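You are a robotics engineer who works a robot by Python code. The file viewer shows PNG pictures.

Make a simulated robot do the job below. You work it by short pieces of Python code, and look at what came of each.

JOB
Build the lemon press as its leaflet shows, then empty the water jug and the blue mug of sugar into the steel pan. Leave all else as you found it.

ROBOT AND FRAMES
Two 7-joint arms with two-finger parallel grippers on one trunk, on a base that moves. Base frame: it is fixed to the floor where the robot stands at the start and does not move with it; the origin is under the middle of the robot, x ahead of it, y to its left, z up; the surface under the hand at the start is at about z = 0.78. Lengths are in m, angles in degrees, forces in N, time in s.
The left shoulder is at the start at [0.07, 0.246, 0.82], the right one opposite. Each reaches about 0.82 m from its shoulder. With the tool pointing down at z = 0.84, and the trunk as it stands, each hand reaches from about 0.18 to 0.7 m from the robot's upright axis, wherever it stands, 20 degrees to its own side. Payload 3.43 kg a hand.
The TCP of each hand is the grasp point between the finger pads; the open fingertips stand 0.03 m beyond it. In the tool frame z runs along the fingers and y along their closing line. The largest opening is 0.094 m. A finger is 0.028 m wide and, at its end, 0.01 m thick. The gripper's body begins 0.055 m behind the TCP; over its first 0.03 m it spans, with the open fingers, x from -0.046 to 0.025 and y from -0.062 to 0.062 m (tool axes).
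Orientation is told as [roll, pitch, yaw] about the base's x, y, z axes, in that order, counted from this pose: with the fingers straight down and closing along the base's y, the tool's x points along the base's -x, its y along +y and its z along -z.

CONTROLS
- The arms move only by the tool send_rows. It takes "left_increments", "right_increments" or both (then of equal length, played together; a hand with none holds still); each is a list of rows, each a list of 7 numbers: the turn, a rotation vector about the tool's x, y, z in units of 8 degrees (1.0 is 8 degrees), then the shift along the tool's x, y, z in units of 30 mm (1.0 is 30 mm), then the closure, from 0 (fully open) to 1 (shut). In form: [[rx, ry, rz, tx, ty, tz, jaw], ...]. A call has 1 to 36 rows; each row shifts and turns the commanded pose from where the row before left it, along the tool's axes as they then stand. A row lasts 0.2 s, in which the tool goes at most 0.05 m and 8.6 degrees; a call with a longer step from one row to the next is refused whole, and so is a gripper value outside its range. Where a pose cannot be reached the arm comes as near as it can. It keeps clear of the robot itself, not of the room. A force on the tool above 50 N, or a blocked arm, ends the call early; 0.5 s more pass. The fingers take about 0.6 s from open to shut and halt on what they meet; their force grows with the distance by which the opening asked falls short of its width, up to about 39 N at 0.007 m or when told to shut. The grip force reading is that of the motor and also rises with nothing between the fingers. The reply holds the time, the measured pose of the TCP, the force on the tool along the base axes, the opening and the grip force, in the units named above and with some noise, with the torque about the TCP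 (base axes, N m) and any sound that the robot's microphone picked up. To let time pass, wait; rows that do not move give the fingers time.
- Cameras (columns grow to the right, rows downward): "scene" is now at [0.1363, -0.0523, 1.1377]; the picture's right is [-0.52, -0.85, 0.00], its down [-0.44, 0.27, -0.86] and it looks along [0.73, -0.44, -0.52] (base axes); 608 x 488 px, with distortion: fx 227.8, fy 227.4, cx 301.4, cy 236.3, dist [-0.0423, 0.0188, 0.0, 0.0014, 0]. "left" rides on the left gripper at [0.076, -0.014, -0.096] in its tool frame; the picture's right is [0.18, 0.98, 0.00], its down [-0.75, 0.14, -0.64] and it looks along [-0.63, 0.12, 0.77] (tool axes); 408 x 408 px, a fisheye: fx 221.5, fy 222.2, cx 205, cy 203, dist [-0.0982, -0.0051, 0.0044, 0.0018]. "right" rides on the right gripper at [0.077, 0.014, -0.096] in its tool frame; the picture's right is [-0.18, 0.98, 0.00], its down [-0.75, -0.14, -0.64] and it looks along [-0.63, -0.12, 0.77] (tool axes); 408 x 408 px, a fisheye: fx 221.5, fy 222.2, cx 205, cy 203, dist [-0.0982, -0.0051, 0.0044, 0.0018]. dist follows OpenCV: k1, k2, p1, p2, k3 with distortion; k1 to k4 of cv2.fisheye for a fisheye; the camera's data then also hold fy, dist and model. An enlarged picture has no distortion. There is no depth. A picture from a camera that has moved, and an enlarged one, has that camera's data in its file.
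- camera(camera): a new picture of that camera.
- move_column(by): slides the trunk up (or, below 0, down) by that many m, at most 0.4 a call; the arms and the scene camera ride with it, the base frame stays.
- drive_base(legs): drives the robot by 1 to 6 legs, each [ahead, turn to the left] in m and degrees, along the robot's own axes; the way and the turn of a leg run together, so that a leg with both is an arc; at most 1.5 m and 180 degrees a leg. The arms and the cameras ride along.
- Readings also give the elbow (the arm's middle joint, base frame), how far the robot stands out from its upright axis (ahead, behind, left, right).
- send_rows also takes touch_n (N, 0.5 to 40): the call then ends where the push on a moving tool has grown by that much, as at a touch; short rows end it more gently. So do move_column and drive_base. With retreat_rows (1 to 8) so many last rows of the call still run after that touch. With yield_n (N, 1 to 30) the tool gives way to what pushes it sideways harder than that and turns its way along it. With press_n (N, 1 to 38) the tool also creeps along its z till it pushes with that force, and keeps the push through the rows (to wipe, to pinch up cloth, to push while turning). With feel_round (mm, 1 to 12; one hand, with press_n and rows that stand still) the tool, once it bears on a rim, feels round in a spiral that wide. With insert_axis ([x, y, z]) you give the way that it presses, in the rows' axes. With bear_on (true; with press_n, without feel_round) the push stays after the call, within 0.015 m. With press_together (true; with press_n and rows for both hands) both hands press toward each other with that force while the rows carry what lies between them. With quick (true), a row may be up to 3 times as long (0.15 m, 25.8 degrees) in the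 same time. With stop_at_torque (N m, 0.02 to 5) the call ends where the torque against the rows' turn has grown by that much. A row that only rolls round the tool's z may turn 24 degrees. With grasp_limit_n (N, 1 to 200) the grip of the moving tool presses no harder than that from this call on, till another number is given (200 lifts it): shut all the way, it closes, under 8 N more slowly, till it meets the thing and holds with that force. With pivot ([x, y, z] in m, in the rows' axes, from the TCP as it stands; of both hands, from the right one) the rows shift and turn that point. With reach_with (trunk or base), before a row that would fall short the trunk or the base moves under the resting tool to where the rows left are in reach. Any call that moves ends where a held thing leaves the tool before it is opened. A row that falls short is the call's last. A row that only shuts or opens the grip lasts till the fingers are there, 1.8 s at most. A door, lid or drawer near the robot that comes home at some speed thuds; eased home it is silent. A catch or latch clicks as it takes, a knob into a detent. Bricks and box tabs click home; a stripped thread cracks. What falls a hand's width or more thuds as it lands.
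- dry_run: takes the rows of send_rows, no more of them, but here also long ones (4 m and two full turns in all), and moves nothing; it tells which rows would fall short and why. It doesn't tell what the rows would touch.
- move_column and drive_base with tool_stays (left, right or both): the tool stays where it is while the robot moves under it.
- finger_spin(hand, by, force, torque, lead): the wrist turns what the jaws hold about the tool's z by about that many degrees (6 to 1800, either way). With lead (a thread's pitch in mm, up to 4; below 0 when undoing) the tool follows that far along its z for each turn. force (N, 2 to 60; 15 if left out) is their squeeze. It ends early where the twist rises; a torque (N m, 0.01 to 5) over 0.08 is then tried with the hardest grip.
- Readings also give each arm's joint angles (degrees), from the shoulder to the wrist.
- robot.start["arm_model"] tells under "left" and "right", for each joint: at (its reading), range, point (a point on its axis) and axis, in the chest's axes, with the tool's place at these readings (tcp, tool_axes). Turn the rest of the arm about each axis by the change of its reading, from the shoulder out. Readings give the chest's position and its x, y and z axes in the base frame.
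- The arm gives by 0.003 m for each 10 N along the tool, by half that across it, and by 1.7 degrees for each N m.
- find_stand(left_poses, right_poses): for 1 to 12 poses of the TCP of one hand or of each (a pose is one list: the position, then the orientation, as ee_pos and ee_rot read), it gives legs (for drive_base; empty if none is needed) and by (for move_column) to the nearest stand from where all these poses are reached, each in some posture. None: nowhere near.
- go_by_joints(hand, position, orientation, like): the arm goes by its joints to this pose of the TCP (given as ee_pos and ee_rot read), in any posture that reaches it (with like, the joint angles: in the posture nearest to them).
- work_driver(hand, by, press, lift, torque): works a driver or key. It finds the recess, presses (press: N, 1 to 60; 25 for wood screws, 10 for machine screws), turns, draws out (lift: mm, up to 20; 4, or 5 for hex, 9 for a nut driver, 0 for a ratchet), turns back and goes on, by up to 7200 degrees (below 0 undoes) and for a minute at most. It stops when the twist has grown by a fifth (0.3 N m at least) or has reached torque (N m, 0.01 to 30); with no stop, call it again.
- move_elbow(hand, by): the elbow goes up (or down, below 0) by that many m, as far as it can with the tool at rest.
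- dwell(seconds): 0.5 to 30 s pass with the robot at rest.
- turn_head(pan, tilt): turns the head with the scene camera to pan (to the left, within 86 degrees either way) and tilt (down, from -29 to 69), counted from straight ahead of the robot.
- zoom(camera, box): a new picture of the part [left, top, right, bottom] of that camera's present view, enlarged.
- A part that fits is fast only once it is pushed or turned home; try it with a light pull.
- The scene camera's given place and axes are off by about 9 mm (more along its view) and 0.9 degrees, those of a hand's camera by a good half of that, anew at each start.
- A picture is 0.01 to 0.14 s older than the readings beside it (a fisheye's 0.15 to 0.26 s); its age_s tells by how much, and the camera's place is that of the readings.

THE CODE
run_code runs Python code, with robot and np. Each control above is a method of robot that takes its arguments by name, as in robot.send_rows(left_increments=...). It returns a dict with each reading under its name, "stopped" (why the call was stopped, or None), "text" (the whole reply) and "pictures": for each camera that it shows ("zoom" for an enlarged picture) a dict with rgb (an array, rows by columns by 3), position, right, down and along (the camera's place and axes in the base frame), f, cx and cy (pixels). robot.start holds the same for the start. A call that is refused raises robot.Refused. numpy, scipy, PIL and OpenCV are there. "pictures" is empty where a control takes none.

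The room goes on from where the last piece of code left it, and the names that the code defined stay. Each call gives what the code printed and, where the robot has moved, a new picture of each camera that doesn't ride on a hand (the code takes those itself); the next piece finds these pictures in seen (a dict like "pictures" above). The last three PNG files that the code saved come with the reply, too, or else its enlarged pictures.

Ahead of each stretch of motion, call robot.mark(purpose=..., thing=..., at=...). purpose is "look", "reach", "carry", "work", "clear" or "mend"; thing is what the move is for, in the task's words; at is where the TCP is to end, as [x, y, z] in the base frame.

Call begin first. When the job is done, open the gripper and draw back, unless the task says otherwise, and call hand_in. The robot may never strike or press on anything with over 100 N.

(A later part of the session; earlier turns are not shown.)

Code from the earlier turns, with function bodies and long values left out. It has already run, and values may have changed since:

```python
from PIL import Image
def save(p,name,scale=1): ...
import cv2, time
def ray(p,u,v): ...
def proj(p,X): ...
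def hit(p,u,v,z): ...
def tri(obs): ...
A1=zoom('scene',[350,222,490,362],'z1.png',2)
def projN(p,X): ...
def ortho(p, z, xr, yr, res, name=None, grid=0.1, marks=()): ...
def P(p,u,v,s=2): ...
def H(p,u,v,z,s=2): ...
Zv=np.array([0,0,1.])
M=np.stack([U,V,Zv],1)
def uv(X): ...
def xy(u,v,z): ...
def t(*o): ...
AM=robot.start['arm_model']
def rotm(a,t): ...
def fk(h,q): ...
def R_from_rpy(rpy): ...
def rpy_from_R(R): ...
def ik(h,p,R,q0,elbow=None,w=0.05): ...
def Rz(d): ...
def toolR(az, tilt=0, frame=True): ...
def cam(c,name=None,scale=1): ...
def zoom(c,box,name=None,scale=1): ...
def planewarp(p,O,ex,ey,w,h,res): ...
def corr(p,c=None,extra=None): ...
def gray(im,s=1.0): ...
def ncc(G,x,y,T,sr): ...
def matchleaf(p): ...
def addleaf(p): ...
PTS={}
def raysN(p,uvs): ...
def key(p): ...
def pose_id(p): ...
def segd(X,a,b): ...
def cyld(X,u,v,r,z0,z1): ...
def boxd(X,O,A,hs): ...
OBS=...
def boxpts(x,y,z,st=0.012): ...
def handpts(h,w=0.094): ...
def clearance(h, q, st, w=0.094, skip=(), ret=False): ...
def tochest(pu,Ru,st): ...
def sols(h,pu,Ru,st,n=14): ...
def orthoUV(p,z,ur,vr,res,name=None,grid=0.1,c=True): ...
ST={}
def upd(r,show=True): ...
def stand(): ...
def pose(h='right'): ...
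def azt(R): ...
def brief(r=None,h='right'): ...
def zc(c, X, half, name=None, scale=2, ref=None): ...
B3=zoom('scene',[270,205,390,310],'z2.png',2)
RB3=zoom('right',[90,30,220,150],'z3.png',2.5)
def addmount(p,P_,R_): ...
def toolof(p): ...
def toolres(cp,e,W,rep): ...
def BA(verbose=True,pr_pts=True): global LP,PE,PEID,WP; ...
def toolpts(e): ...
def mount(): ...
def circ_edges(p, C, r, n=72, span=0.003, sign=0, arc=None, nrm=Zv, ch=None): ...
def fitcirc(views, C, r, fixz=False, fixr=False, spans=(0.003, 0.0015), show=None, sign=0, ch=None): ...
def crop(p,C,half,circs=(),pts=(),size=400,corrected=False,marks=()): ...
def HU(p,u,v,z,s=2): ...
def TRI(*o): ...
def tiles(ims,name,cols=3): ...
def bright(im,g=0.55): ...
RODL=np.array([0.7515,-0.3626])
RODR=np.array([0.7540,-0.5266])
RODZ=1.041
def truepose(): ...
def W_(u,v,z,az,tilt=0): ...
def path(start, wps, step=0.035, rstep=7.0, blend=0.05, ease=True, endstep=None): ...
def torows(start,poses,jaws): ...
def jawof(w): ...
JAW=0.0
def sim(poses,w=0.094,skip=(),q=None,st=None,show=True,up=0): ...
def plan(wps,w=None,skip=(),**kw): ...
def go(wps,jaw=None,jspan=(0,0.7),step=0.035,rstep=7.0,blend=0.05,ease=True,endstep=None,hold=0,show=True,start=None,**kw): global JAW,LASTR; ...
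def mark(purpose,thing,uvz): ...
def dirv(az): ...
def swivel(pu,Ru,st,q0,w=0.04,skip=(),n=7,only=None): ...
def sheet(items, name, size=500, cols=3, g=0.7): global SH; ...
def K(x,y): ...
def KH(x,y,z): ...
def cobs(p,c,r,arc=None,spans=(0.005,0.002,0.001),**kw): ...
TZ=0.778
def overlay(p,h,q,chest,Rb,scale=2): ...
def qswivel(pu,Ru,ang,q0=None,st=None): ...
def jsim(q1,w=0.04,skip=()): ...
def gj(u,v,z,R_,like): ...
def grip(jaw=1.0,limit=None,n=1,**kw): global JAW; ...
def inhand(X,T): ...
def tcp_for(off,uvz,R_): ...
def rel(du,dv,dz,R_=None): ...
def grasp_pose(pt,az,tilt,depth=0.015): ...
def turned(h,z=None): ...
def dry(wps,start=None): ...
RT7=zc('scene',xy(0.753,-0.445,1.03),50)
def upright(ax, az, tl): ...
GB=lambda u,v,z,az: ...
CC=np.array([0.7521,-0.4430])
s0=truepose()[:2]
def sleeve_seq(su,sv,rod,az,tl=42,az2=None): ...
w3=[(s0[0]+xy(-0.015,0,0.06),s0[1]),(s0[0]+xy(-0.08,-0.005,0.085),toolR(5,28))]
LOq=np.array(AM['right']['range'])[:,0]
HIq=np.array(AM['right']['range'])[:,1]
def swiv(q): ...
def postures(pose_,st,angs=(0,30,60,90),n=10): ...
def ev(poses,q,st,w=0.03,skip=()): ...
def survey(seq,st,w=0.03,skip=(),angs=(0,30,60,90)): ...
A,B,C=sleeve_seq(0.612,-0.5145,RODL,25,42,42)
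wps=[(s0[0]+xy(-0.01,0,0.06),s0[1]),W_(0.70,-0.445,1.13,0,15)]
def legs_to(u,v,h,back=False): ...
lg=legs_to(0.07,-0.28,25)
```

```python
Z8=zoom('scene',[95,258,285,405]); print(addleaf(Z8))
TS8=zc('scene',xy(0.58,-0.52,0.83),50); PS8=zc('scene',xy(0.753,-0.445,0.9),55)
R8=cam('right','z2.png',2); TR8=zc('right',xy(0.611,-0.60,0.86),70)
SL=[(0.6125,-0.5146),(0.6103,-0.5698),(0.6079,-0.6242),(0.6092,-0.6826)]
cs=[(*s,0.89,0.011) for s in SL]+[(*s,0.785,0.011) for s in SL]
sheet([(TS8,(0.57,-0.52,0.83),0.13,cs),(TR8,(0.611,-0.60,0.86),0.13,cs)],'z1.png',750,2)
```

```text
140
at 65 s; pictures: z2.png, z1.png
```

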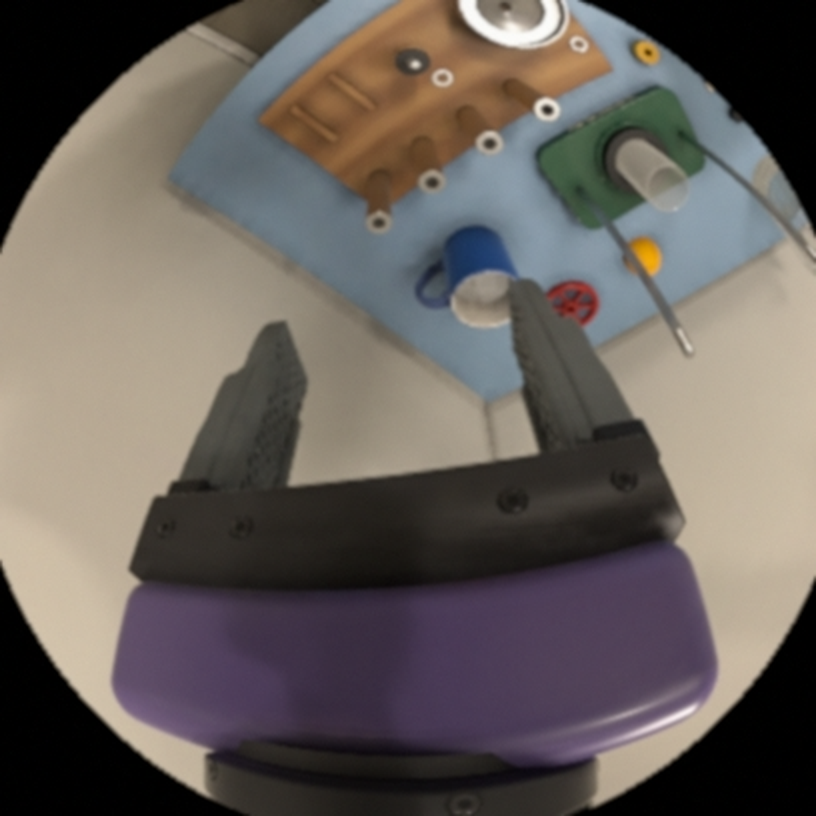

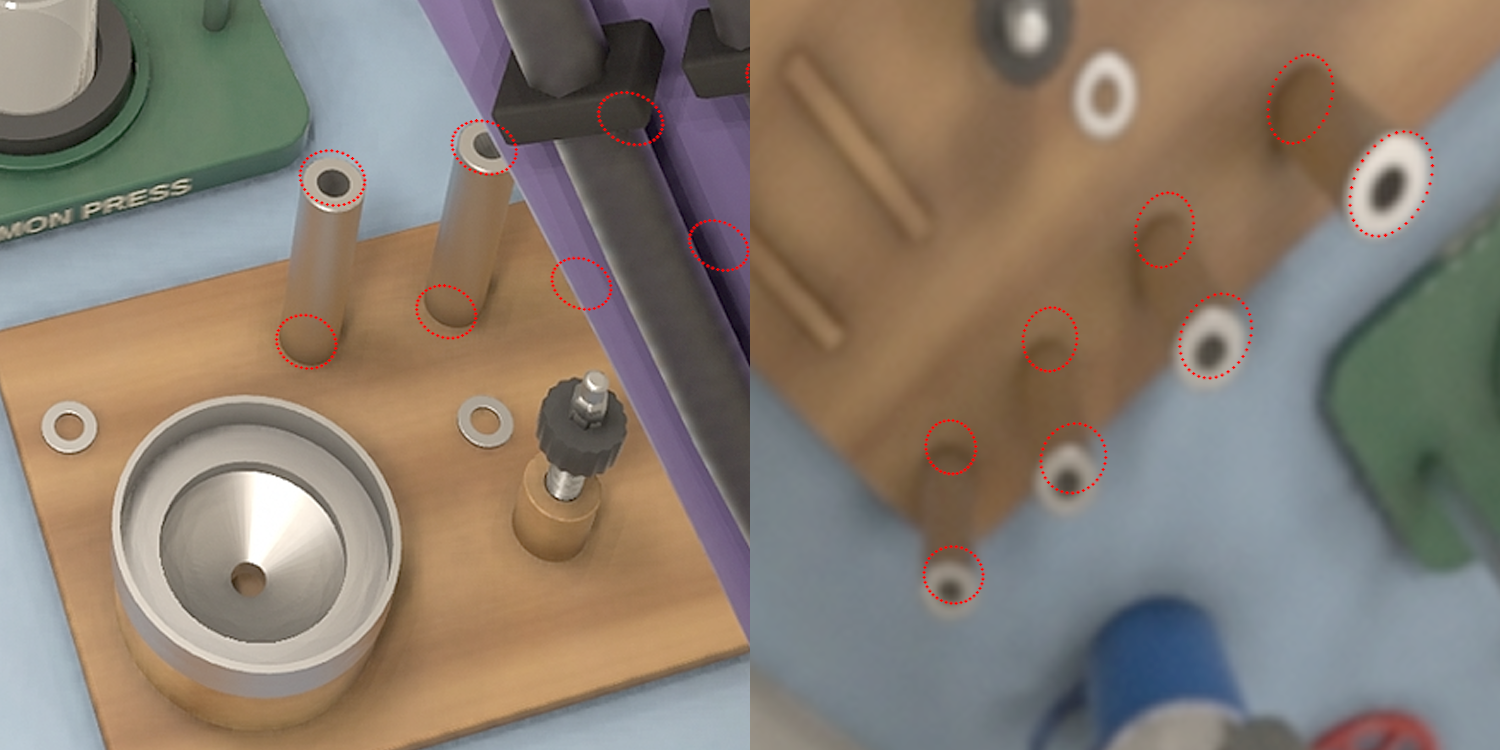

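```python
PTS['sl0']+=[K(334,183),K(1388,188)]; PTS['sl1']+=[K(1211,350)]; PTS['sl2']+=[K(1068,481)]; PTS['sl3']+=[K(950,590)]
PTS['wa0']+=[K(69,427)]; PTS['wa1']+=[K(485,421),K(1105,95)]
PTS['spin']=[P(A1,870,629),K(596,379),K(1028,33)]
RR8=zc('right',xy(*RODR,RODZ),34); RL8=zc('right',xy(*RODL,RODZ),34)
sheet([(q_,(*r_,RODZ),0.02,[(*r_,RODZ,0.0045)]) for q_,r_ in ((RT7,RODL),(RT7,RODR),(PS8,RODL),(PS8,RODR),(RL8,RODL),(RR8,RODR))],'z1.png',400,3)
```

```text
at 65 s; pictures: z1.png
```

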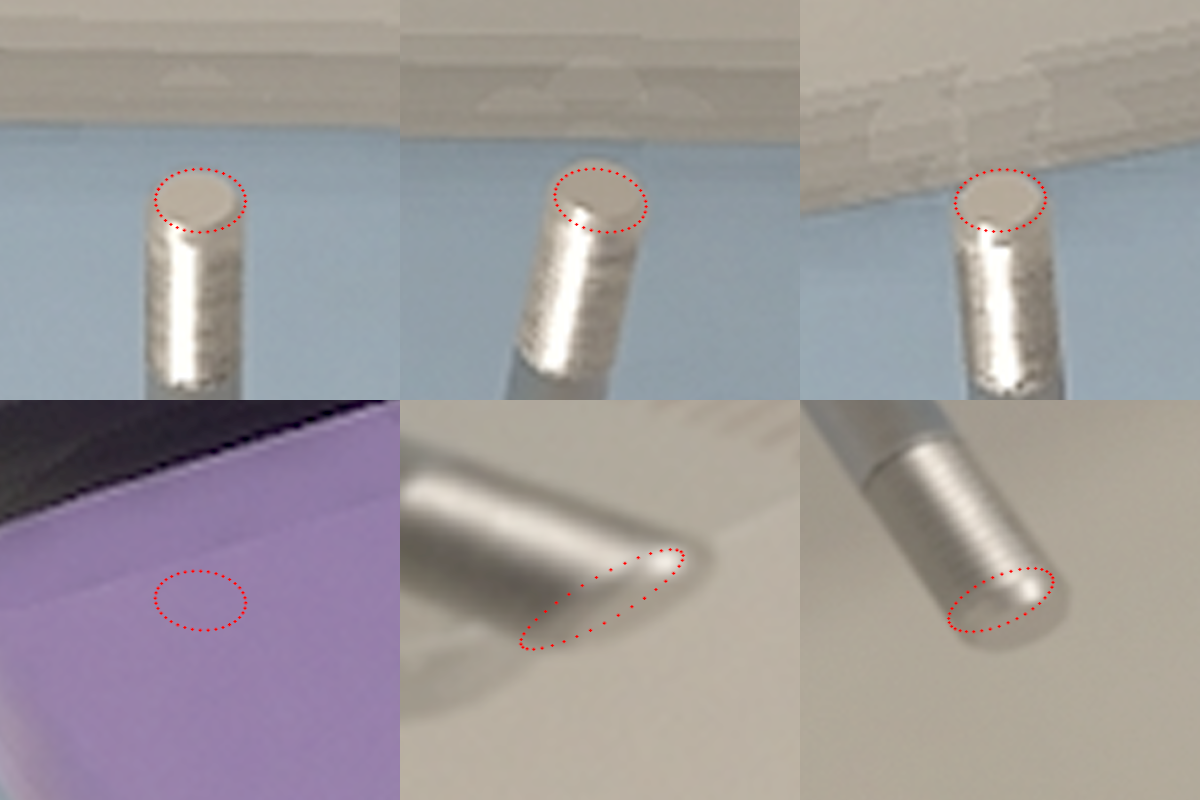

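```python
PTS['rodL']=[K(196,199),K(998,200),P(RB3,674,788,2.5),P(B3,366,103),K(630,607)]
PTS['rodR']=[K(596,189),K(1018,621),P(RB3,263,407,2.5),P(A1,568,84)]
BA()
RODL=uv(WP['rodL'])[:2]; RODR=uv(WP['rodR'])[:2]; RODZ=(WP['rodL'][2]+WP['rodR'][2])/2
SL=[uv(WP['sl%d'%i]) for i in range(4)]
```

```text
s 0.06; s 0.06; s 0.12; s 0.06; s 0.29; r 0.13; r 0.10; l 0.10; r 0.14; s 0.05; r 0.14; s 0.04; s 0.04; 
rodR [ 0.7542 -0.5262  1.0438] [0.1 0.2 0.5 1. ]
rodL [ 0.7506 -0.3624  1.0433] [0.  0.2 0.5 0.7 0.3]
sl0 [ 0.6127 -0.5152  0.8884] [0.9 0.7 0.2 0.8 0.2]
sl1 [ 0.6124 -0.5723  0.8889] [0.1 0.6 0.2]
sl2 [ 0.6115 -0.6292  0.8905] [0.2 1.1 0.4]
sl3 [ 0.6119 -0.6869  0.8898] [0.2 1.3 0.4]
wa0 [ 0.6022 -0.4196  0.7892] [0.2 0.6 0.3 0.7 0.5]
wa1 [ 0.5641 -0.5645  0.7906] [0.2 0.5 0.2 0.2]
nutB [ 0.6386 -0.3458  0.7949] [0.4 0.3 0.3 0.1]
nutA [0.6367 0.1899 0.7924] [0.5 0.4 0.5 0.8]
bar [0.4919 0.3403 0.7997] [0.3 0.1 0.4 0.8 0.3]
wheel [ 0.9216 -0.6268  0.7907] [0.2 0.2]
lemon [ 0.9062 -0.4946  0.8125] [1.3 1.  1.  0.7]
trayc [ 0.6462 -0.4007  0.7873] [0.4 0.1 0.5]
cap [ 0.7661 -0.2441  0.7906] [0.1 0.5]
standc [ 0.7239 -0.2723  0.7793] [0.1 0.8 0.3]
coaster [ 0.9425 -0.368   0.7927] [0.5 1.  0.7]
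ring [ 0.7521 -0.4445  0.8025] [0.4 0.1 0.5]
spin [ 0.5235 -0.5711  0.8845] [0.4 0.3 0.3]
sp1 scene [-0.1 -0.5]; sp2 scene [-0.4 -0.2]; sm2 scene [ 0. -0.]; sm1 scene [ 0.1 -0. ]; mm scene [-0.2 -0.9]; mp scene [-0.  -0.1]; pp scene [-0.5  0.2]; bp scene [ 0.8 -1.8]; bm scene [0.6 0.6]; tp scene [-2.7  1. ]; tm scene [1.  0.3]; tpb scene [-0.4  0.1]; sm2 right [0.4 0.5]; sm1 right [-0.1  0.2]; mp right [0.1 0.1]; mm right [0.  0.8]; bm right [0.  0.3]; tm right [ 0.1 -0. ]; sp1 right [-0.2 -0.7]; sp2 right [ 0.1 -0.4]; pp right [-0.4 -0.5]; pm right [-0.7 -1.6]; bp right [-0.8 -0.1]; tp right [0.3 0.4]; 
scene mm [  4.6  -7.4 -17. ] deg [ 0.28 -0.27 -0.33] sd [0.3 1.  0.8] [0.04 0.04 0.03]
left mm [ 2.4 -1.1 -1.2] deg [ 0.03 -0.38 -0.47] sd [1.  1.2 1.3] [0.07 0.09 0.08]
right mm [ 1.6  3.4 -3.6] deg [0.28 0.48 0.25] sd [0.1 0.8 0.9] [0.05 0.05 0.04]
cost 103.3 extra [ 0.0245  0.0397  0.0218 -0.0627  0.0137  0.0482  0.0237  0.0475 -0.054  -0.0728  0.0317]
s [0.12 0.07 1.41] [-0.1 -0.4  0. ] [-0.2  0.7 -0.2]
s [0.15 0.   1.14] [-0.1  0.1 -0.3] [0.  0.4 0.1]
s [ 0.15 -0.    1.44] [ 0.   0.3 -0.2] [-0.   0.1  0.1]
r [ 0.45 -0.27  1.43] [-0.2  0.2  0.3] [ 1.   0.3 -0.6]
r [ 0.45 -0.27  1.43] [-0.   0.1  0.3] [-0.1 -0.1  0.4]
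l [0.3  0.49 1.37] [-0.1  0.1 -0.1] [-0.1  0.   0. ]
r [ 0.45 -0.27  1.13] [ 0.2  0.1 -0.1] [ 0.2 -0.2 -0.3]
l [0.3  0.49 1.36] [0.  0.1 0. ] [ 0.1 -0.1  0.1]
l [0.3  0.49 1.07] [-0.  -0.1  0.1] [-0.1 -0.  -0.1]
s [ 0.23 -0.36  1.42] [ 0.2 -0.2 -0. ] [-0.1  0.1 -0.1]
r [ 0.63 -0.37  1.43] [-0.3  0.1  0. ] [ 0.1 -0.   0.2]
s [ 0.23 -0.36  1.48] [ 0.1 -0.2  0. ] [-0.2 -0.1 -0.1]
r [ 0.86 -0.42  1.02] [ 0.1 -0.1  0.3] [-0.1 -0.2  0.1]
s [ 0.21 -0.28  1.55] [ 0.3 -0.1 -0.1] [-0.  -0.4  0.1]
s [ 0.23 -0.36  1.55] [ 0. -0.  0.] [-0.1 -0.1 -0.1]
r [ 0.48 -0.56  1.2 ] [-0.2  0.  -0.4] [-0.   0.4  0. ]
at 65 s; pictures: none, as the robot has not moved
```

```python
TZ=0.779
for i in range(4): OBS['sl%d'%i]=(lambda s: lambda X: cyld(X,s[0],s[1],0.0105,TZ,0.89))(SL[i])
def sleeve_seq(su,sv,rod,az,tl=42,az2=None,zg=0.872):
    az2=az if az2 is None else az2
    sg=grasp_pose((su,sv,zg),az,tl); G=lambda u,v,z,a: grasp_pose((u,v,z),a,tl); d=dirv(az2); top=RODZ+(zg-0.787)
    return [(sg[0]+xy(*(-0.02*dirv(az)),0.05),sg[1]),sg],[G(su,sv,zg+0.05,az),G(*(rod-0.075*d),top-0.06,az2),G(*(rod-0.04*d),top+0.015,az2),G(*rod,top+0.012,az2)],[G(*rod,zg+0.012,az2)]
A,B,C=sleeve_seq(*SL[0][:2],RODL,15,42,40)
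qs=survey(A+B+C,stand(),w=0.036,skip=('sl0','rodL'),angs=(70,90))
for q in qs: print(q.round()); jsim(q,0.075)
```

```text
sw   67 [  66.  111.   71.  135.    2.   38. -110.] err 0.034 q6min 21 lim (0, 7) clr 0.012 fing-sl1 sw 65..92
   sw   89 [ 106.  123.   41.  135.   14.   45. -142.] err 0.033 q6min 18 lim (0, 7) clr 0.012 fing-sl1 sw 64..92
   sw   70 [  72.  112.   66.  135. -157.  -38.   86.] err 0.001 q6min 27 lim (0, 5) clr 0.012 fing-sl1 sw 69..93
   sw   90 [ 106.  123.   41.  135. -143.  -45.   61.] err 0.000 q6min 20 lim (12, 4) clr 0.012 fing-sl1 sw 68..92
[  66.  111.   71.  135.    2.   38. -110.]
[ 0.555 -0.623  1.131] [-31.5  14.8  -0.1] 0.166 ('body', 'rwall')
[ 0.448 -0.544  0.931] [ -5.6 -15.9   1. ] 0.067 ('fing', 'spindle')
[ 0.335 -0.417  0.854] [  9.2 -26.3  25.3] 0.079 ('body', 'funnel')
[ 0.339 -0.312  0.859] [20.  -5.5 42.6] 0.082 ('body', 'table')
[ 0.461 -0.335  0.878] [25.6 29.7 33.1] 0.048 ('fing', 'funnel')
[ 0.584 -0.523  0.933] [15. 42. -0.] 0.011 ('fing', 'sl1')
[ 106.  123.   41.  135.   14.   45. -142.]
[ 0.555 -0.623  1.131] [-31.5  14.8  -0.1] 0.166 ('body', 'rwall')
[ 0.483 -0.565  0.957] [-7.8 -7.1  3.2] 0.057 ('fing', 'spindle')
[ 0.416 -0.453  0.873] [11.7 -9.2 22.5] 0.046 ('fing', 'funnel')
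[ 0.426 -0.355  0.871] [28.8 15.5 33.2] 0.047 ('fing', 'funnel')
[ 0.514 -0.362  0.901] [31.6 37.3 23.1] 0.032 ('fing', 'funnel')
[ 0.584 -0.523  0.933] [15. 42. -0.] 0.011 ('fing', 'sl1')
[  72.  112.   66.  135. -157.  -38.   86.]
[ 0.555 -0.623  1.131] [-31.5  14.8  -0.1] 0.166 ('body', 'rwall')
[ 0.389 -0.572  0.967] [ -6.1 -35.9 -10.4] 0.117 ('body', 'spindle')
[ 0.282 -0.51   0.902] [ 17.  -52.4   9.6] 0.126 ('body', 'funnel')
[ 0.285 -0.416  0.854] [ 28.2 -32.6  25.8] 0.099 ('body', 'table')
[ 0.421 -0.386  0.849] [27.   7.2 21.1] 0.028 ('fing', 'funnel')
[ 0.584 -0.523  0.933] [15. 42.  0.] 0.011 ('fing', 'sl1')
[ 106.  123.   41.  135. -143.  -45.   61.]
[ 0.555 -0.623  1.131] [-31.5  14.8  -0.1] 0.166 ('body', 'rwall')
[ 0.407 -0.576  0.982] [-10.1 -30.7  -5.1] 0.129 ('fing', 'spindle')
[ 0.318 -0.515  0.919] [ 12.7 -46.9  14.4] 0.118 ('body', 'spindle')
[ 0.328 -0.432  0.874] [ 31.7 -26.6  29.3] 0.084 ('body', 'funnel')
[ 0.447 -0.394  0.871] [35.7 13.1 21.2] 0.014 ('fing', 'funnel')
[ 0.584 -0.523  0.933] [15. 42. -0.] 0.011 ('fing', 'sl1')
at 65 s; pictures: none, as the robot has not moved
```

```python
def blocked(q,X,st=None):
    st=st or stand(); P_,R_,pts,axs=fk('right',q); Rb=Rz(st[2]); T=np.array([st[0],st[1],st[3]]); C_=uv(corr(cam('scene'))['position']); m=9
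    for a,b,r in ((pts[1],pts[3],0.06),(pts[3],pts[5],0.05),(pts[5],pts[6],0.045)):
        S=np.array([a+t_*(b-a) for t_ in np.linspace(0,1,10)])@Rb.T+T; m=min(m,segd(S,C_,X).min()-r)
    return round(m,3)
A,B,C=sleeve_seq(*SL[0][:2],RODL,15,42,40)
w0=[grasp_pose((0.585,-0.56,1.0),0,30)]
dry(w0+A+B+C)
s0=truepose()[:2]
s,q=ev(path(s0,w0+A+B),np.array(ST['right_joint angles']),stand(),0.036,('sl0','rodL')); print(s,q.round(),blocked(q,(*RODL,RODZ)))
s,q=ev(path(B[-1],C),q,stand(),0.036,('sl0','rodL')); print(s,q.round())
A2,B2,C2=sleeve_seq(*SL[1][:2],RODR,0,42,0)
w1=[grasp_pose((0.69,-0.43,0.96),35,42)]
dry(w0+A+B+C+w1+A2+B2+C2)
s,q=ev(path(C[-1],w1+A2+B2),q,stand(),0.036,('sl0','sl1','rodL','rodR')); print(s,q.round(),blocked(q,(*RODR,RODZ)))
s,q=ev(path(B2[-1],C2),q,stand(),0.036,('sl0','sl1','rodR')); print(s,q.round())
```

```text
dry: right hand would fall short: row 3 (row 3: joint 5, 7 at its end (1 is at the shoulder); short by 0.018 m and 1.0 degrees; another posture of the arm reaches the last pose; with reach_with the robot looks for a place from which the rows are in reach)
err 0.012 q6min 13 lim (0, 5) clr 0.019 fing-sl1 sw -32..19 [157.   9. -19. 109.  74. -29. -86.] 0.085
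err 0.000 q6min 7 lim (14, 1) clr 0.017 fing-glass sw 2..22 [ 117.   24.   -5.   96.  132.  -29. -155.]
dry: right hand would fall short: row 3, 10, 11, 12, 13 (row 3: joint 5, 7 at its end (1 is at the shoulder); short by 0.018 m and 1.0 degrees; another posture of the arm reaches the last pose; with reach_with the robot looks for a place from which the rows are in reach)
err 0.065 q6min 0 lim (0, 1) clr 0.018 fing-glass sw -20..12 [ 168.   20.  -26.  115.  116.    6. -132.] 0.06
err 0.006 q6min 0 lim (0, 5) clr 0.023 fing-glass sw -34..7 [ 109.    3.  -32.  102.  164.  -42. -120.]
at 65 s; pictures: scene
```

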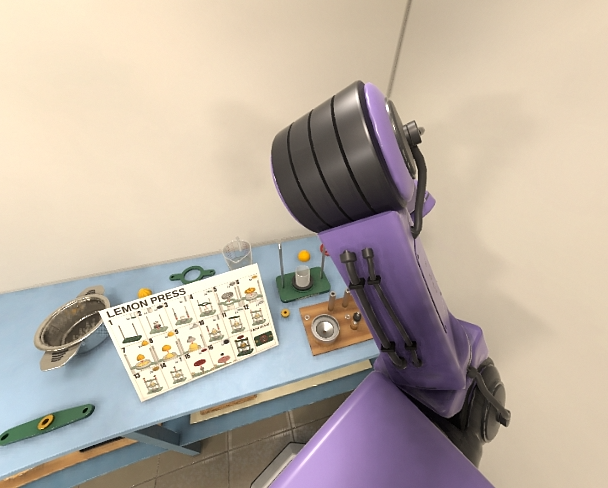

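```python
st=stand()
q1,e=qswivel(uv(A[0][0]),M.T@A[0][1],-30,np.array([130,5,-40,133,-64,70,2.])); print(q1.round(),e); jsim(q1,0.075)
s,q=ev(path(A[0],A[1:]+B),q1,st,0.036,('sl0','rodL')); print(s,q.round(),blocked(q,(*RODL,RODZ)))
s,q=ev(path(B[-1],C),q,st,0.036,('sl0','rodL')); print(s,q.round())
for a2 in (15,30):
    A2,B2,C2=sleeve_seq(*SL[1][:2],RODR,10,42,a2)
    s,q2=ev(path(C[-1],w1+A2+B2),q,st,0.036,('sl0','sl1','rodL','rodR')); print(s,q2.round(),blocked(q2,(*RODR,RODZ)))
    s,q2=ev(path(B2[-1],C2),q2,st,0.036,('sl0','sl1','rodR')); print(s,q2.round())
```

```text
[122.   8. -33. 135. -52.  72.   3.] 3.0063892807516517e-06
[ 0.555 -0.623  1.131] [-31.5  14.8  -0.1] 0.166 ('body', 'rwall')
[ 0.541 -0.673  1.091] [-30.   19.1 -19.9] 0.117 ('fing', 'rwall')
[ 0.557 -0.695  1.06 ] [-21.5  27.7 -31.5] 0.095 ('fing', 'rwall')
[ 0.587 -0.674  1.018] [ -8.2  34.  -32.1] 0.077 ('fing', 'sl2')
[ 0.601 -0.611  0.969] [  5.1  37.4 -21. ] 0.031 ('fing', 'sl1')
[ 0.584 -0.523  0.933] [15. 42.  0.] 0.011 ('fing', 'sl1')
err 0.000 q6min 47 lim (12, 4) clr 0.017 fing-sl1 sw -29..-16 [ 149.   -9.  -31.  109. -105.   49.   67.] 0.029
err 0.000 q6min 42 lim (15, 2) clr 0.017 fing-glass sw -21..-17 [112.   4. -20.  96. -65.  46.  25.]
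err 0.000 q6min 41 lim (12, 4) clr 0.018 fing-glass sw -29..-18 [ 150.   -2.  -44.  113. -101.   42.   72.] 0.017
err 0.000 q6min 37 lim (21, 1) clr 0.023 fing-glass sw -25..-18 [112.  14. -29.  99. -55.  47.  27.]
err 0.000 q6min 47 lim (12, 4) clr 0.018 fing-glass sw -29..-19 [ 143.   -1.  -51.  107. -108.   62.   57.] 0.009
err 0.000 q6min 54 lim (24, 2) clr 0.013 cam-sl2 sw -27..-23 [111.  20. -31.  94. -75.  54.  25.]
at 65 s; pictures: none, as the robot has not moved
```

```python
pre=(A[1][0]+xy(*(-0.03*dirv(15)),0.075),A[1][1])
q1,e=qswivel(uv(pre[0]),M.T@pre[1],-27,q1); print(q1.round(),e); jsim(q1,0.075)
mark('reach','the first steel sleeve',uv(A[1][0]))
gj(*uv(pre[0]),pre[1],q1)
a=zc('right',xy(*SL[0]),60); b=zc('scene',xy(*SL[0]),50)
cs=[(*SL[0],0.01),(*SL[0][:2],0.787,0.01)]
sheet([(a,SL[0]-[0,0,0.04],0.06,cs),(b,SL[0]-[0,0,0.04],0.06,cs)],'z1.png',700,2)
```

```text
[129.   9. -36. 139. -55.  69.   2.] 3.785297877039957e-06
[ 0.555 -0.623  1.131] [-31.5  14.8  -0.1] 0.166 ('body', 'rwall')
[ 0.535 -0.673  1.093] [-30.3  18.6 -19.2] 0.117 ('fing', 'rwall')
[ 0.545 -0.696  1.065] [-21.9  26.6 -30.5] 0.093 ('fing', 'rwall')
[ 0.572 -0.677  1.029] [ -8.9  32.9 -31.1] 0.092 ('fing', 'sl2')
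[ 0.588 -0.615  0.987] [  4.5  36.8 -20.5] 0.051 ('fing', 'sl1')
[ 0.574 -0.526  0.958] [15. 42.  0.] 0.037 ('fing', 'sl1')
t 68.0 uvz [ 0.5753 -0.5259  0.9577] az,tilt,roll [14.8 41.7 -0.1] F [-0.5  0.7  0.4] T [ 0.01  0.01 -0.01] w 0.0752 g 0.1
   q [129.0, 8.8, -35.7, 139.2, -54.4, 68.6, 2.2] elbow [ 0.473 -0.433  1.41 ] stand [ 0.071 -0.279 24.342  1.252]
   true [ 0.5737 -0.5267  0.9575] [14.86 41.68  0.04]
at 68 s; pictures: scene, z1.png
```

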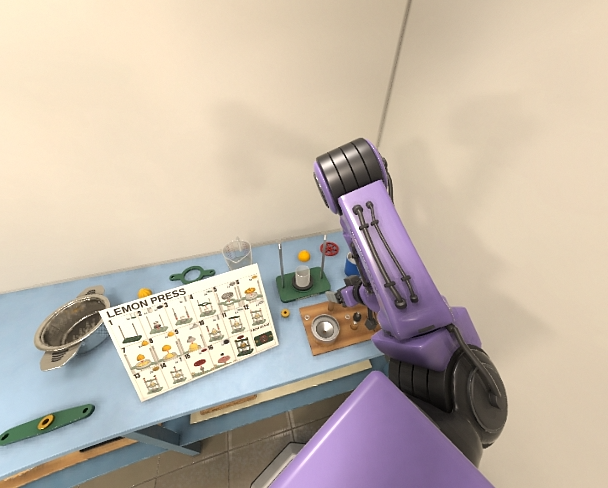

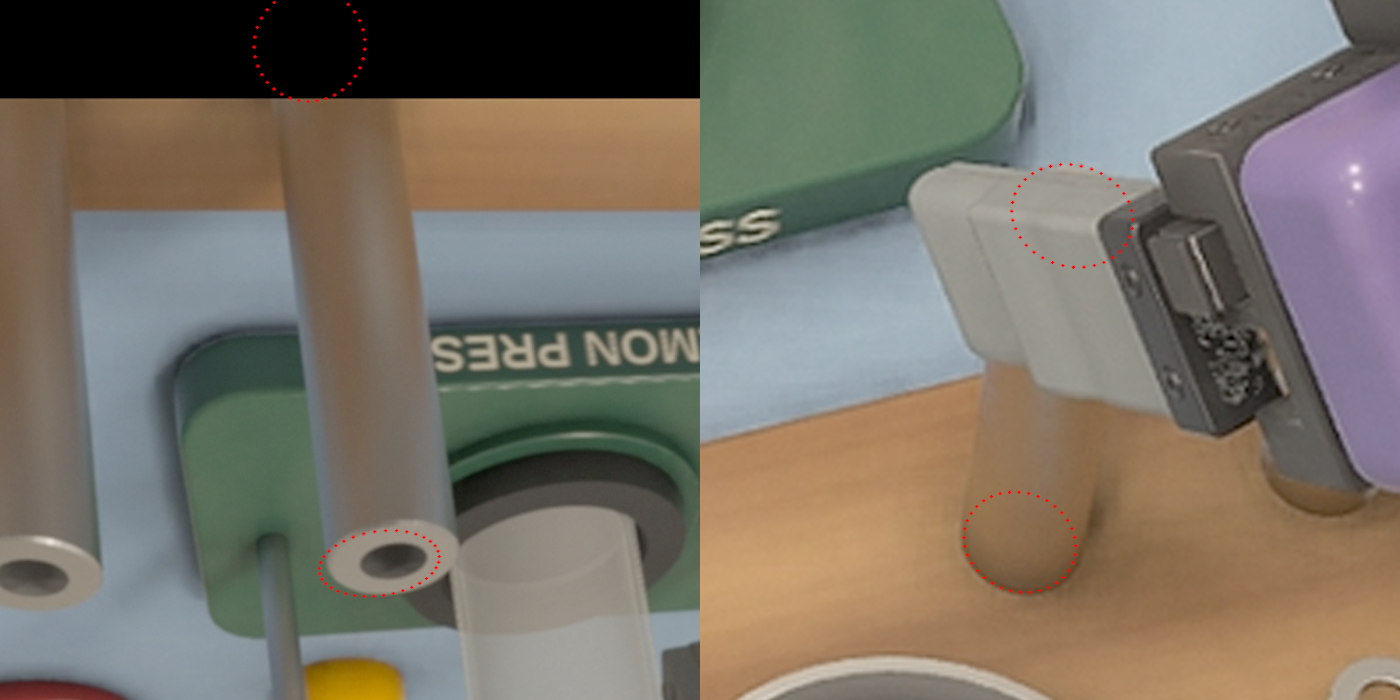

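```python
s_=KH(393,559,0.8888); print(s_)
sg=grasp_pose((s_[0],s_[1],0.872),15,42)
go([(sg[0]+xy(*(-0.008*dirv(15)),0.03),sg[1]),sg],jaw=jawof(0.042),jspan=(0,0.45),step=0.02)
a=zc('right',xy(s_[0],s_[1],0.85),110)
cs=[(*s_,0.0108),(*s_[:2],0.787,0.0108)]
sheet([(a,(s_[0],s_[1],0.85),0.065,cs)],'z1.png',800,1)
```

```text
[ 0.6104 -0.5131  0.8888]
t 69.9 uvz [ 0.601  -0.5144  0.8852] az,tilt,roll [14.8 42.3 -0.1] F [0.7 0.2 0.3] T [0.01 0.   0.01] w 0.042 g 0.1
   q [114.1, 13.3, -26.7, 125.9, -46.3, 69.9, -1.3] elbow [ 0.511 -0.44   1.339] stand [ 0.071 -0.279 24.342  1.252]
   > right joints allow a turn about the tool's z of: [240.0, -200.0]
   true [ 0.6013 -0.5157  0.8848] [14.85 42.42 -0.05] miss mm [0.6 0.  1.7]
at 70 s; pictures: scene, z1.png
```

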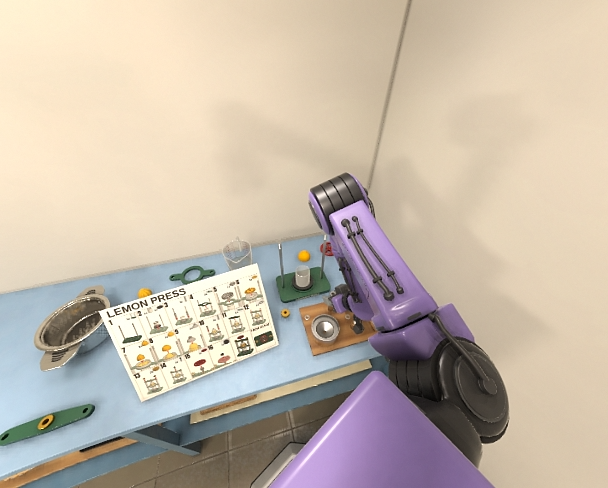

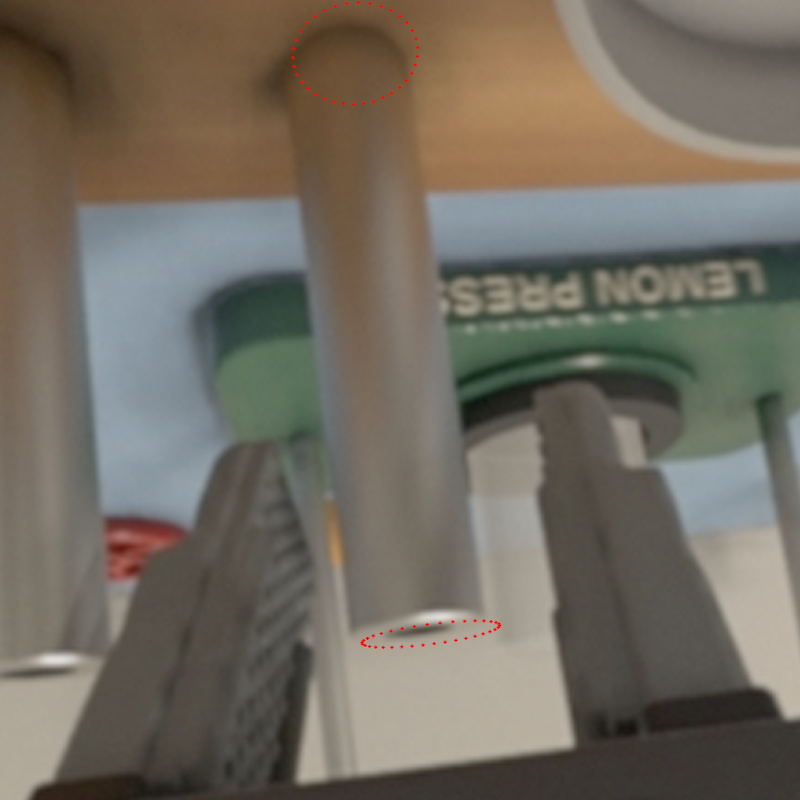

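```python
def shift_grip(dx,dy,dz,limit=200,jaw=1.0,pre=None):
    # small tool-frame shift, then shut
    global JAW
    rows=[[0,0,0,dx/0.03,dy/0.03,dz/0.03,JAW if pre is None else pre],[0,0,0,0,0,0,JAW if pre is None else pre],[0,0,0,0,0,0,jaw]]
    r=robot.send_rows(right_increments=rows,grasp_limit_n=limit); JAW=jaw; upd(r); return r
shift_grip(0,-0.0018,0.001,pre=jawof(0.032))
T0=truepose()
a=zc('right',xy(s_[0],s_[1],0.85),110); SG0=a
cs=[(*SL[0],0.0108),(*SL[0][:2],0.788,0.0108)]
sheet([(a,(s_[0],s_[1],0.85),0.065,cs)],'z1.png',800,1)
print(inhand(xy(*SL[0]),T0))
```

```text
t 71.0 uvz [ 0.6021 -0.5154  0.8844] az,tilt,roll [14.8 42.3 -0.1] F [ 0.6 -1.2  0.8] T [-0.05  0.02  0.01] w 0.0249 g 39.0
   q [113.9, 13.5, -26.7, 125.5, -46.4, 69.8, -1.2] elbow [ 0.51  -0.439  1.338] stand [ 0.071 -0.279 24.342  1.252]
   > right joints allow a turn about the tool's z of: [240.0, -200.0]
[-0.0102  0.0009  0.0031]
at 71 s; pictures: scene, z1.png
```

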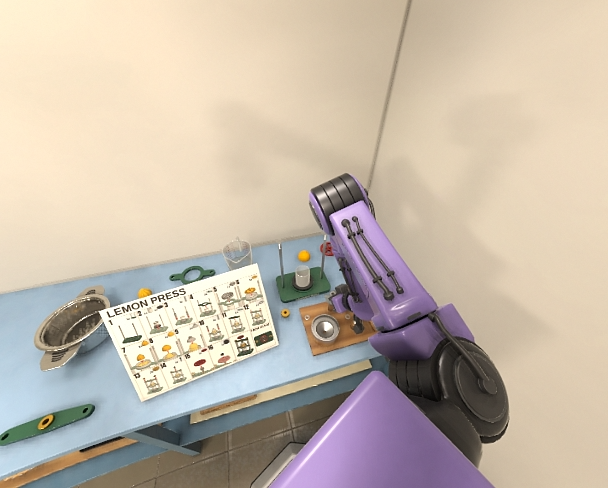

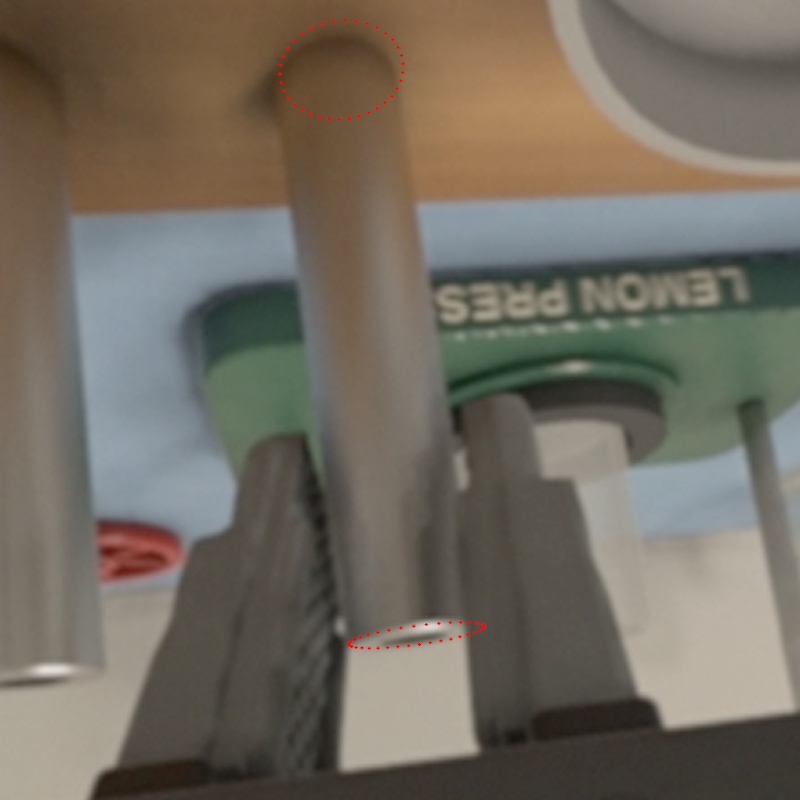

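```python
a=zc('right',T0[0]+T0[1]@np.array([0,0,0.01]),40); b=zc('scene',T0[0],50)
c_=uv(T0[0]+T0[1]@np.array([0,0,0.01]))
sheet([(a,c_,0.025),(b,c_,0.05)],'z1.png',750,2,g=0.6)
```

```text
at 71 s; pictures: z1.png
```

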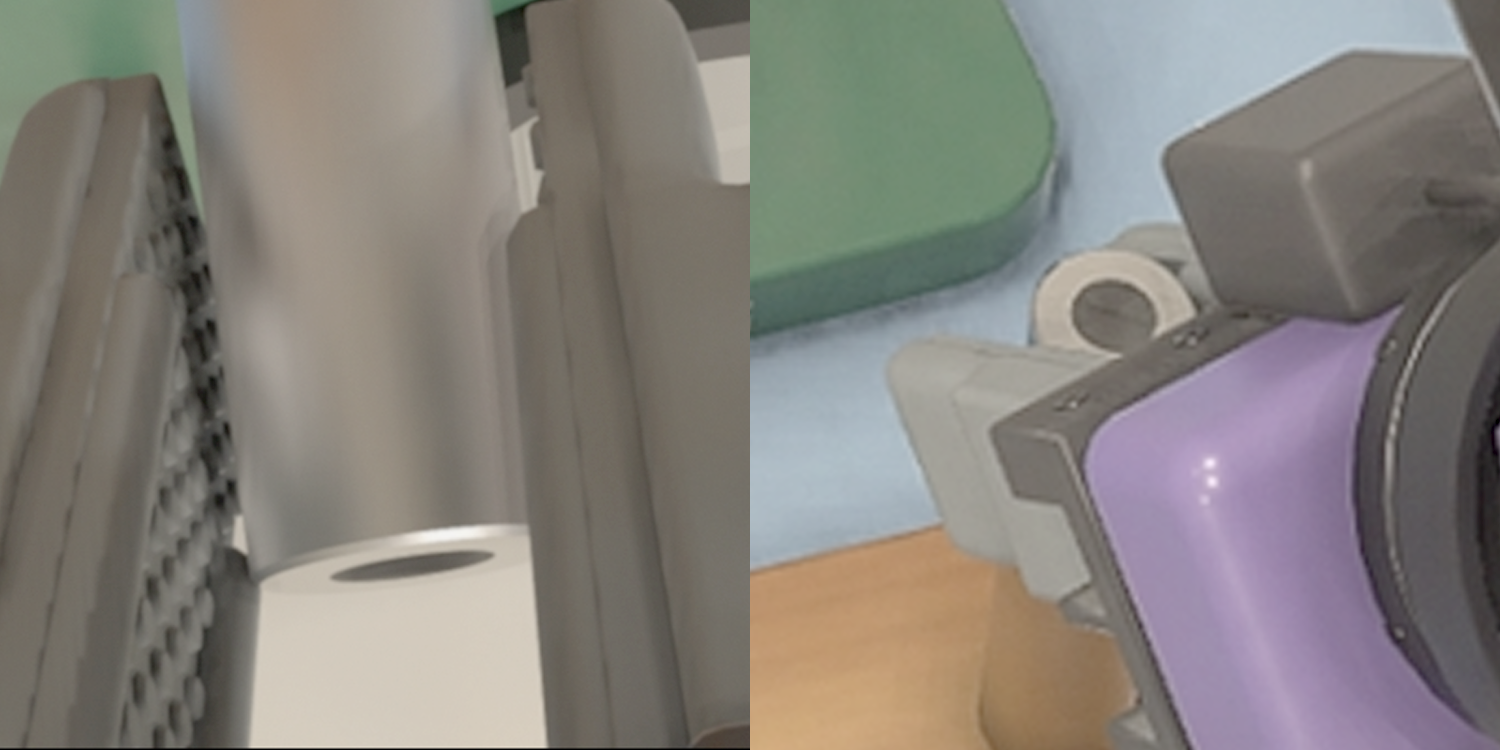

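```python
mark('mend','the first steel sleeve',uv(T0[0])+[0,0,0.007])
d=T0[1].T@(Zv*0.007)
r=robot.send_rows(right_increments=[[0,0,0,0,0,0,jawof(0.032)],[0,0,0,*(d/0.03),jawof(0.032)],[0,0,0,0,0,0,jawof(0.032)],[0,0,0,0,0,0,1.0]]); upd(r); JAW=1.0
T0=truepose()
a=zc('right',xy(s_[0],s_[1],0.85),110); SG0=a
cs=[(*SL[0],0.0108),(*SL[0][:2],0.788,0.0108)]
sheet([(a,(s_[0],s_[1],0.85),0.065,cs)],'z1.png',800,1)
print(inhand(xy(*SL[0]),T0))
```

```text
t 72.7 uvz [ 0.6051 -0.5156  0.8904] az,tilt,roll [14.9 42.3 -0.1] F [-0.3 -0.6  0. ] T [0.   0.   0.01] w 0.0213 g 38.5
   q [115.4, 13.1, -27.3, 126.4, -46.8, 69.1, -0.6] elbow [ 0.509 -0.439  1.348] stand [ 0.071 -0.279 24.342  1.252]
   > right joints allow a turn about the tool's z of: [240.0, -200.0]
[-0.0047 -0.0008  0.0065]
at 73 s; pictures: scene, z1.png
```

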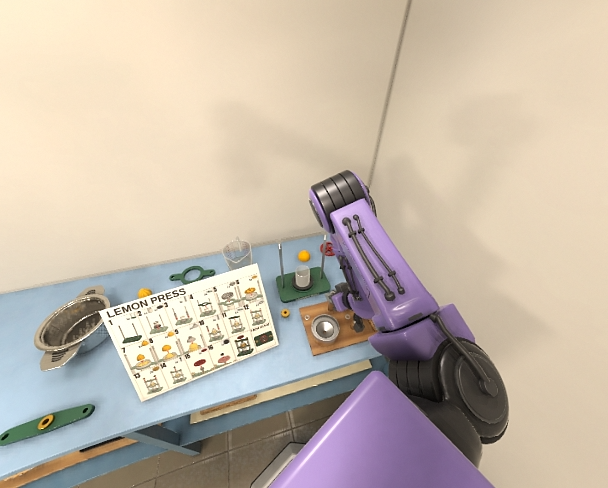

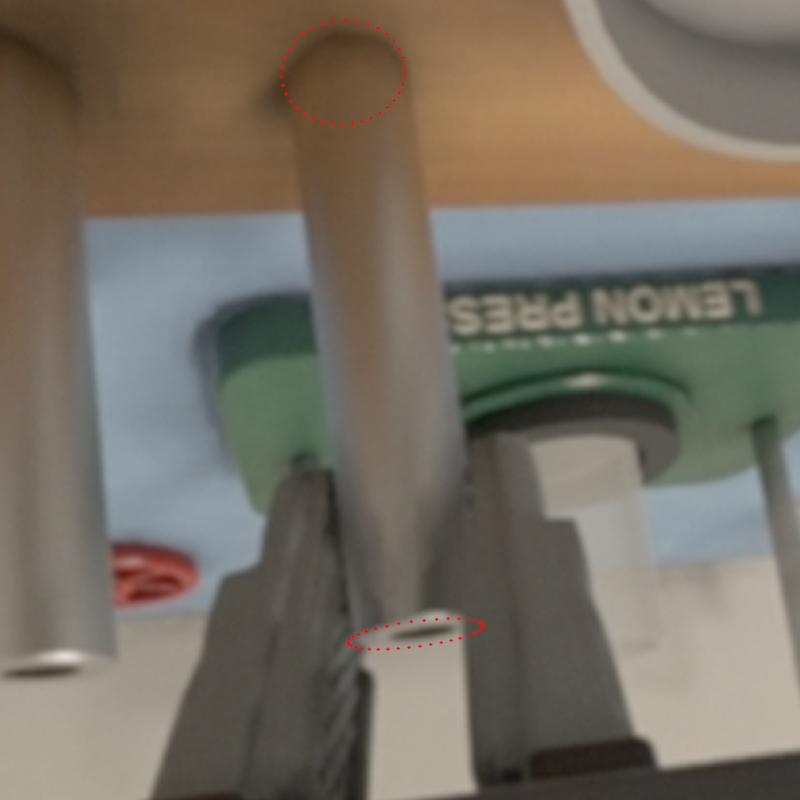

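```python
offS=inhand(xy(SL[0][0],SL[0][1],0.7885),T0); axS=T0[1].T@Zv; print(offS,axS)
offS[1]=0; axS[1]=0; axS/=np.linalg.norm(axS)
def SB(u,v,z,az): return tcp_for(offS,(u,v,z),upright(axS,az,42))
def sleeve_carry(su,sv,rod,az,az2):
    d=dirv(az2); return [SB(su,sv,0.85,az),SB(*(rod-0.085*d),RODZ-0.06,az2),SB(*(rod-0.045*d),RODZ+0.02,az2),SB(*rod,RODZ+0.02,az2),SB(*rod,RODZ+0.008,az2)]
w=sleeve_carry(*SL[0][:2],RODL,15,40)
OBS.pop('sl0')
plan(w,0.022,blend=0.03)
mark('carry','the first steel sleeve',uv(SB(*RODL,0.798,40)[0]))
go(w,blend=0.03)
```

```text
[ 0.0627 -0.0007  0.0802] [-0.6749 -0.0005 -0.7379]
sim n 14 err 0.000 q [ 150.   -6.  -29.  109. -106.   46.   67.] elbow [ 0.381 -0.39   1.49 ] [('fing-sl1', 0.019, 0), ('cam-spindle', 0.044, 0), ('body-sl1', 0.054, 0), ('body-spindle', 0.056, 0)]
dry: every row is in reach
t 76.1 uvz [ 0.7413 -0.3658  1.1517] az,tilt,roll [40.1 42.1  0.1] F [ 0.2  0.1 -2.1] T [-0.03 -0.    0.02] w 0.0211 g 38.9
   q [149.1, -9.1, -30.1, 109.1, -105.3, 48.7, 67.0] elbow [ 0.379 -0.377  1.486] stand [ 0.071 -0.28  24.342  1.251]
   > right joints allow a turn about the tool's z of: [100.0, -290.0]
   true [ 0.7431 -0.3681  1.1519] [40.04 41.96 -0.05] miss mm [-1.5 -0.6 -1.2]
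at 76 s; pictures: scene
```

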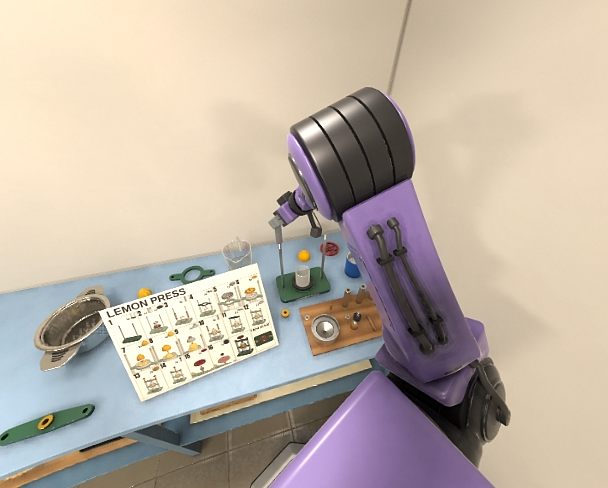

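```python
def strip(p,C,z0,z1,half=0.022,res=0.0001):
    # picture resampled on the vertical plane through C that faces the camera
    q=corr(p); d=xy(C[0],C[1],0)-q['position']; d[2]=0; d/=np.linalg.norm(d); l=np.cross(Zv,d)
    a=np.arange(half,-half,-res); zs=np.arange(z1,z0,-res)
    X=xy(C[0],C[1],0)+a[None,:,None]*l+zs[:,None,None]*Zv; u,v=projN(q,X)
    return cv2.remap(q['rgb'],u.astype(np.float32),v.astype(np.float32),cv2.INTER_CUBIC),a,zs,uv(l)[:2]
def edges(S,r,za,zb,c0=0,tol=0.004):
    im,a,zs,l=S; m=(zs>=za)&(zs<=zb); pr_=cv2.GaussianBlur(im[m].astype(np.float32),(0,0),1.5).mean(0)
    g=np.r_[0,0,np.linalg.norm(pr_[4:]-pr_[:-4],axis=1),0,0]; g=np.sqrt(g); best=(0,)
    for i in np.where(np.abs(a-c0-r)<tol)[0]:
        for j in np.where(np.abs(a[i]-a-2*r)<0.0008)[0]:
            if g[i]*g[j]>best[0]: best=(g[i]*g[j],a[i],a[j])
    return (best[1]+best[2])/2,best[1]-best[2]
def align(C,bands,z0,z1,name='z1.png',half=0.022,pics=None,hz=(60,50)):
    X=xy(C[0],C[1],(z0+z1)/2); pics=pics or [zc('right',X,hz[0]),zc('scene',X,hz[1])]; Ss=[strip(p,C,z0,z1,half) for p in pics]; out=[]; ims=[bright(S[0],0.7).copy() for S in Ss]
    for r,za,zb in bands:
        e=[edges(S,r,za,zb) for S in Ss]; L=np.array([S[3] for S in Ss]); x=np.linalg.lstsq(L,np.array([k[0] for k in e]),rcond=None)[0]; out.append(x+C[:2])
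        print('z %.3f r %.4f lateral mm'%((za+zb)/2,r),[round(k[0]*1e3,2) for k in e],'width',[round(k[1]*1e3,1) for k in e],'uv',(x+C[:2]).round(4))
        for im,k in zip(ims,e):
            for sgn in (1,-1):
                c_=int(round((half-(k[0]+sgn*k[1]/2))/0.0001)); cv2.line(im,(c_,int((z1-za)/0.0001)),(c_,int((z1-zb)/0.0001)),(255,0,0),1)
    for im in ims:
        for z in np.arange(np.ceil(z0*100)/100,z1,0.01): cv2.putText(im,'- %.2f'%z,(0,int((z1-z)/0.0001)+4),0,0.45,(0,0,255),1)
    Image.fromarray(np.hstack(ims)).save(name); global LASTP; LASTP=pics
    return out
o=align(RODL,[(0.005,1.015,1.035),(0.011,1.054,1.064),(0.011,1.095,1.11)],1.01,1.12,hz=(85,50))
print('offset mm',(o[1]-o[0])*1e3,'lean deg',np.degrees((o[2]-o[1])/0.0435))
```

```text
z 1.025 r 0.0050 lateral mm [np.float64(-1.75), np.float64(-0.2)] width [np.float64(9.3), np.float64(9.8)] uv [ 0.753 -0.363]
z 1.059 r 0.0110 lateral mm [np.float64(0.05), np.float64(0.55)] width [np.float64(21.7), np.float64(21.9)] uv [ 0.7513 -0.362 ]
z 1.103 r 0.0110 lateral mm [np.float64(0.3), np.float64(0.8)] width [np.float64(21.6), np.float64(22.0)] uv [ 0.7512 -0.3617]
offset mm [-1.7662  0.9982] lean deg [-0.0769  0.3428]
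at 76 s; pictures: z1.png
```

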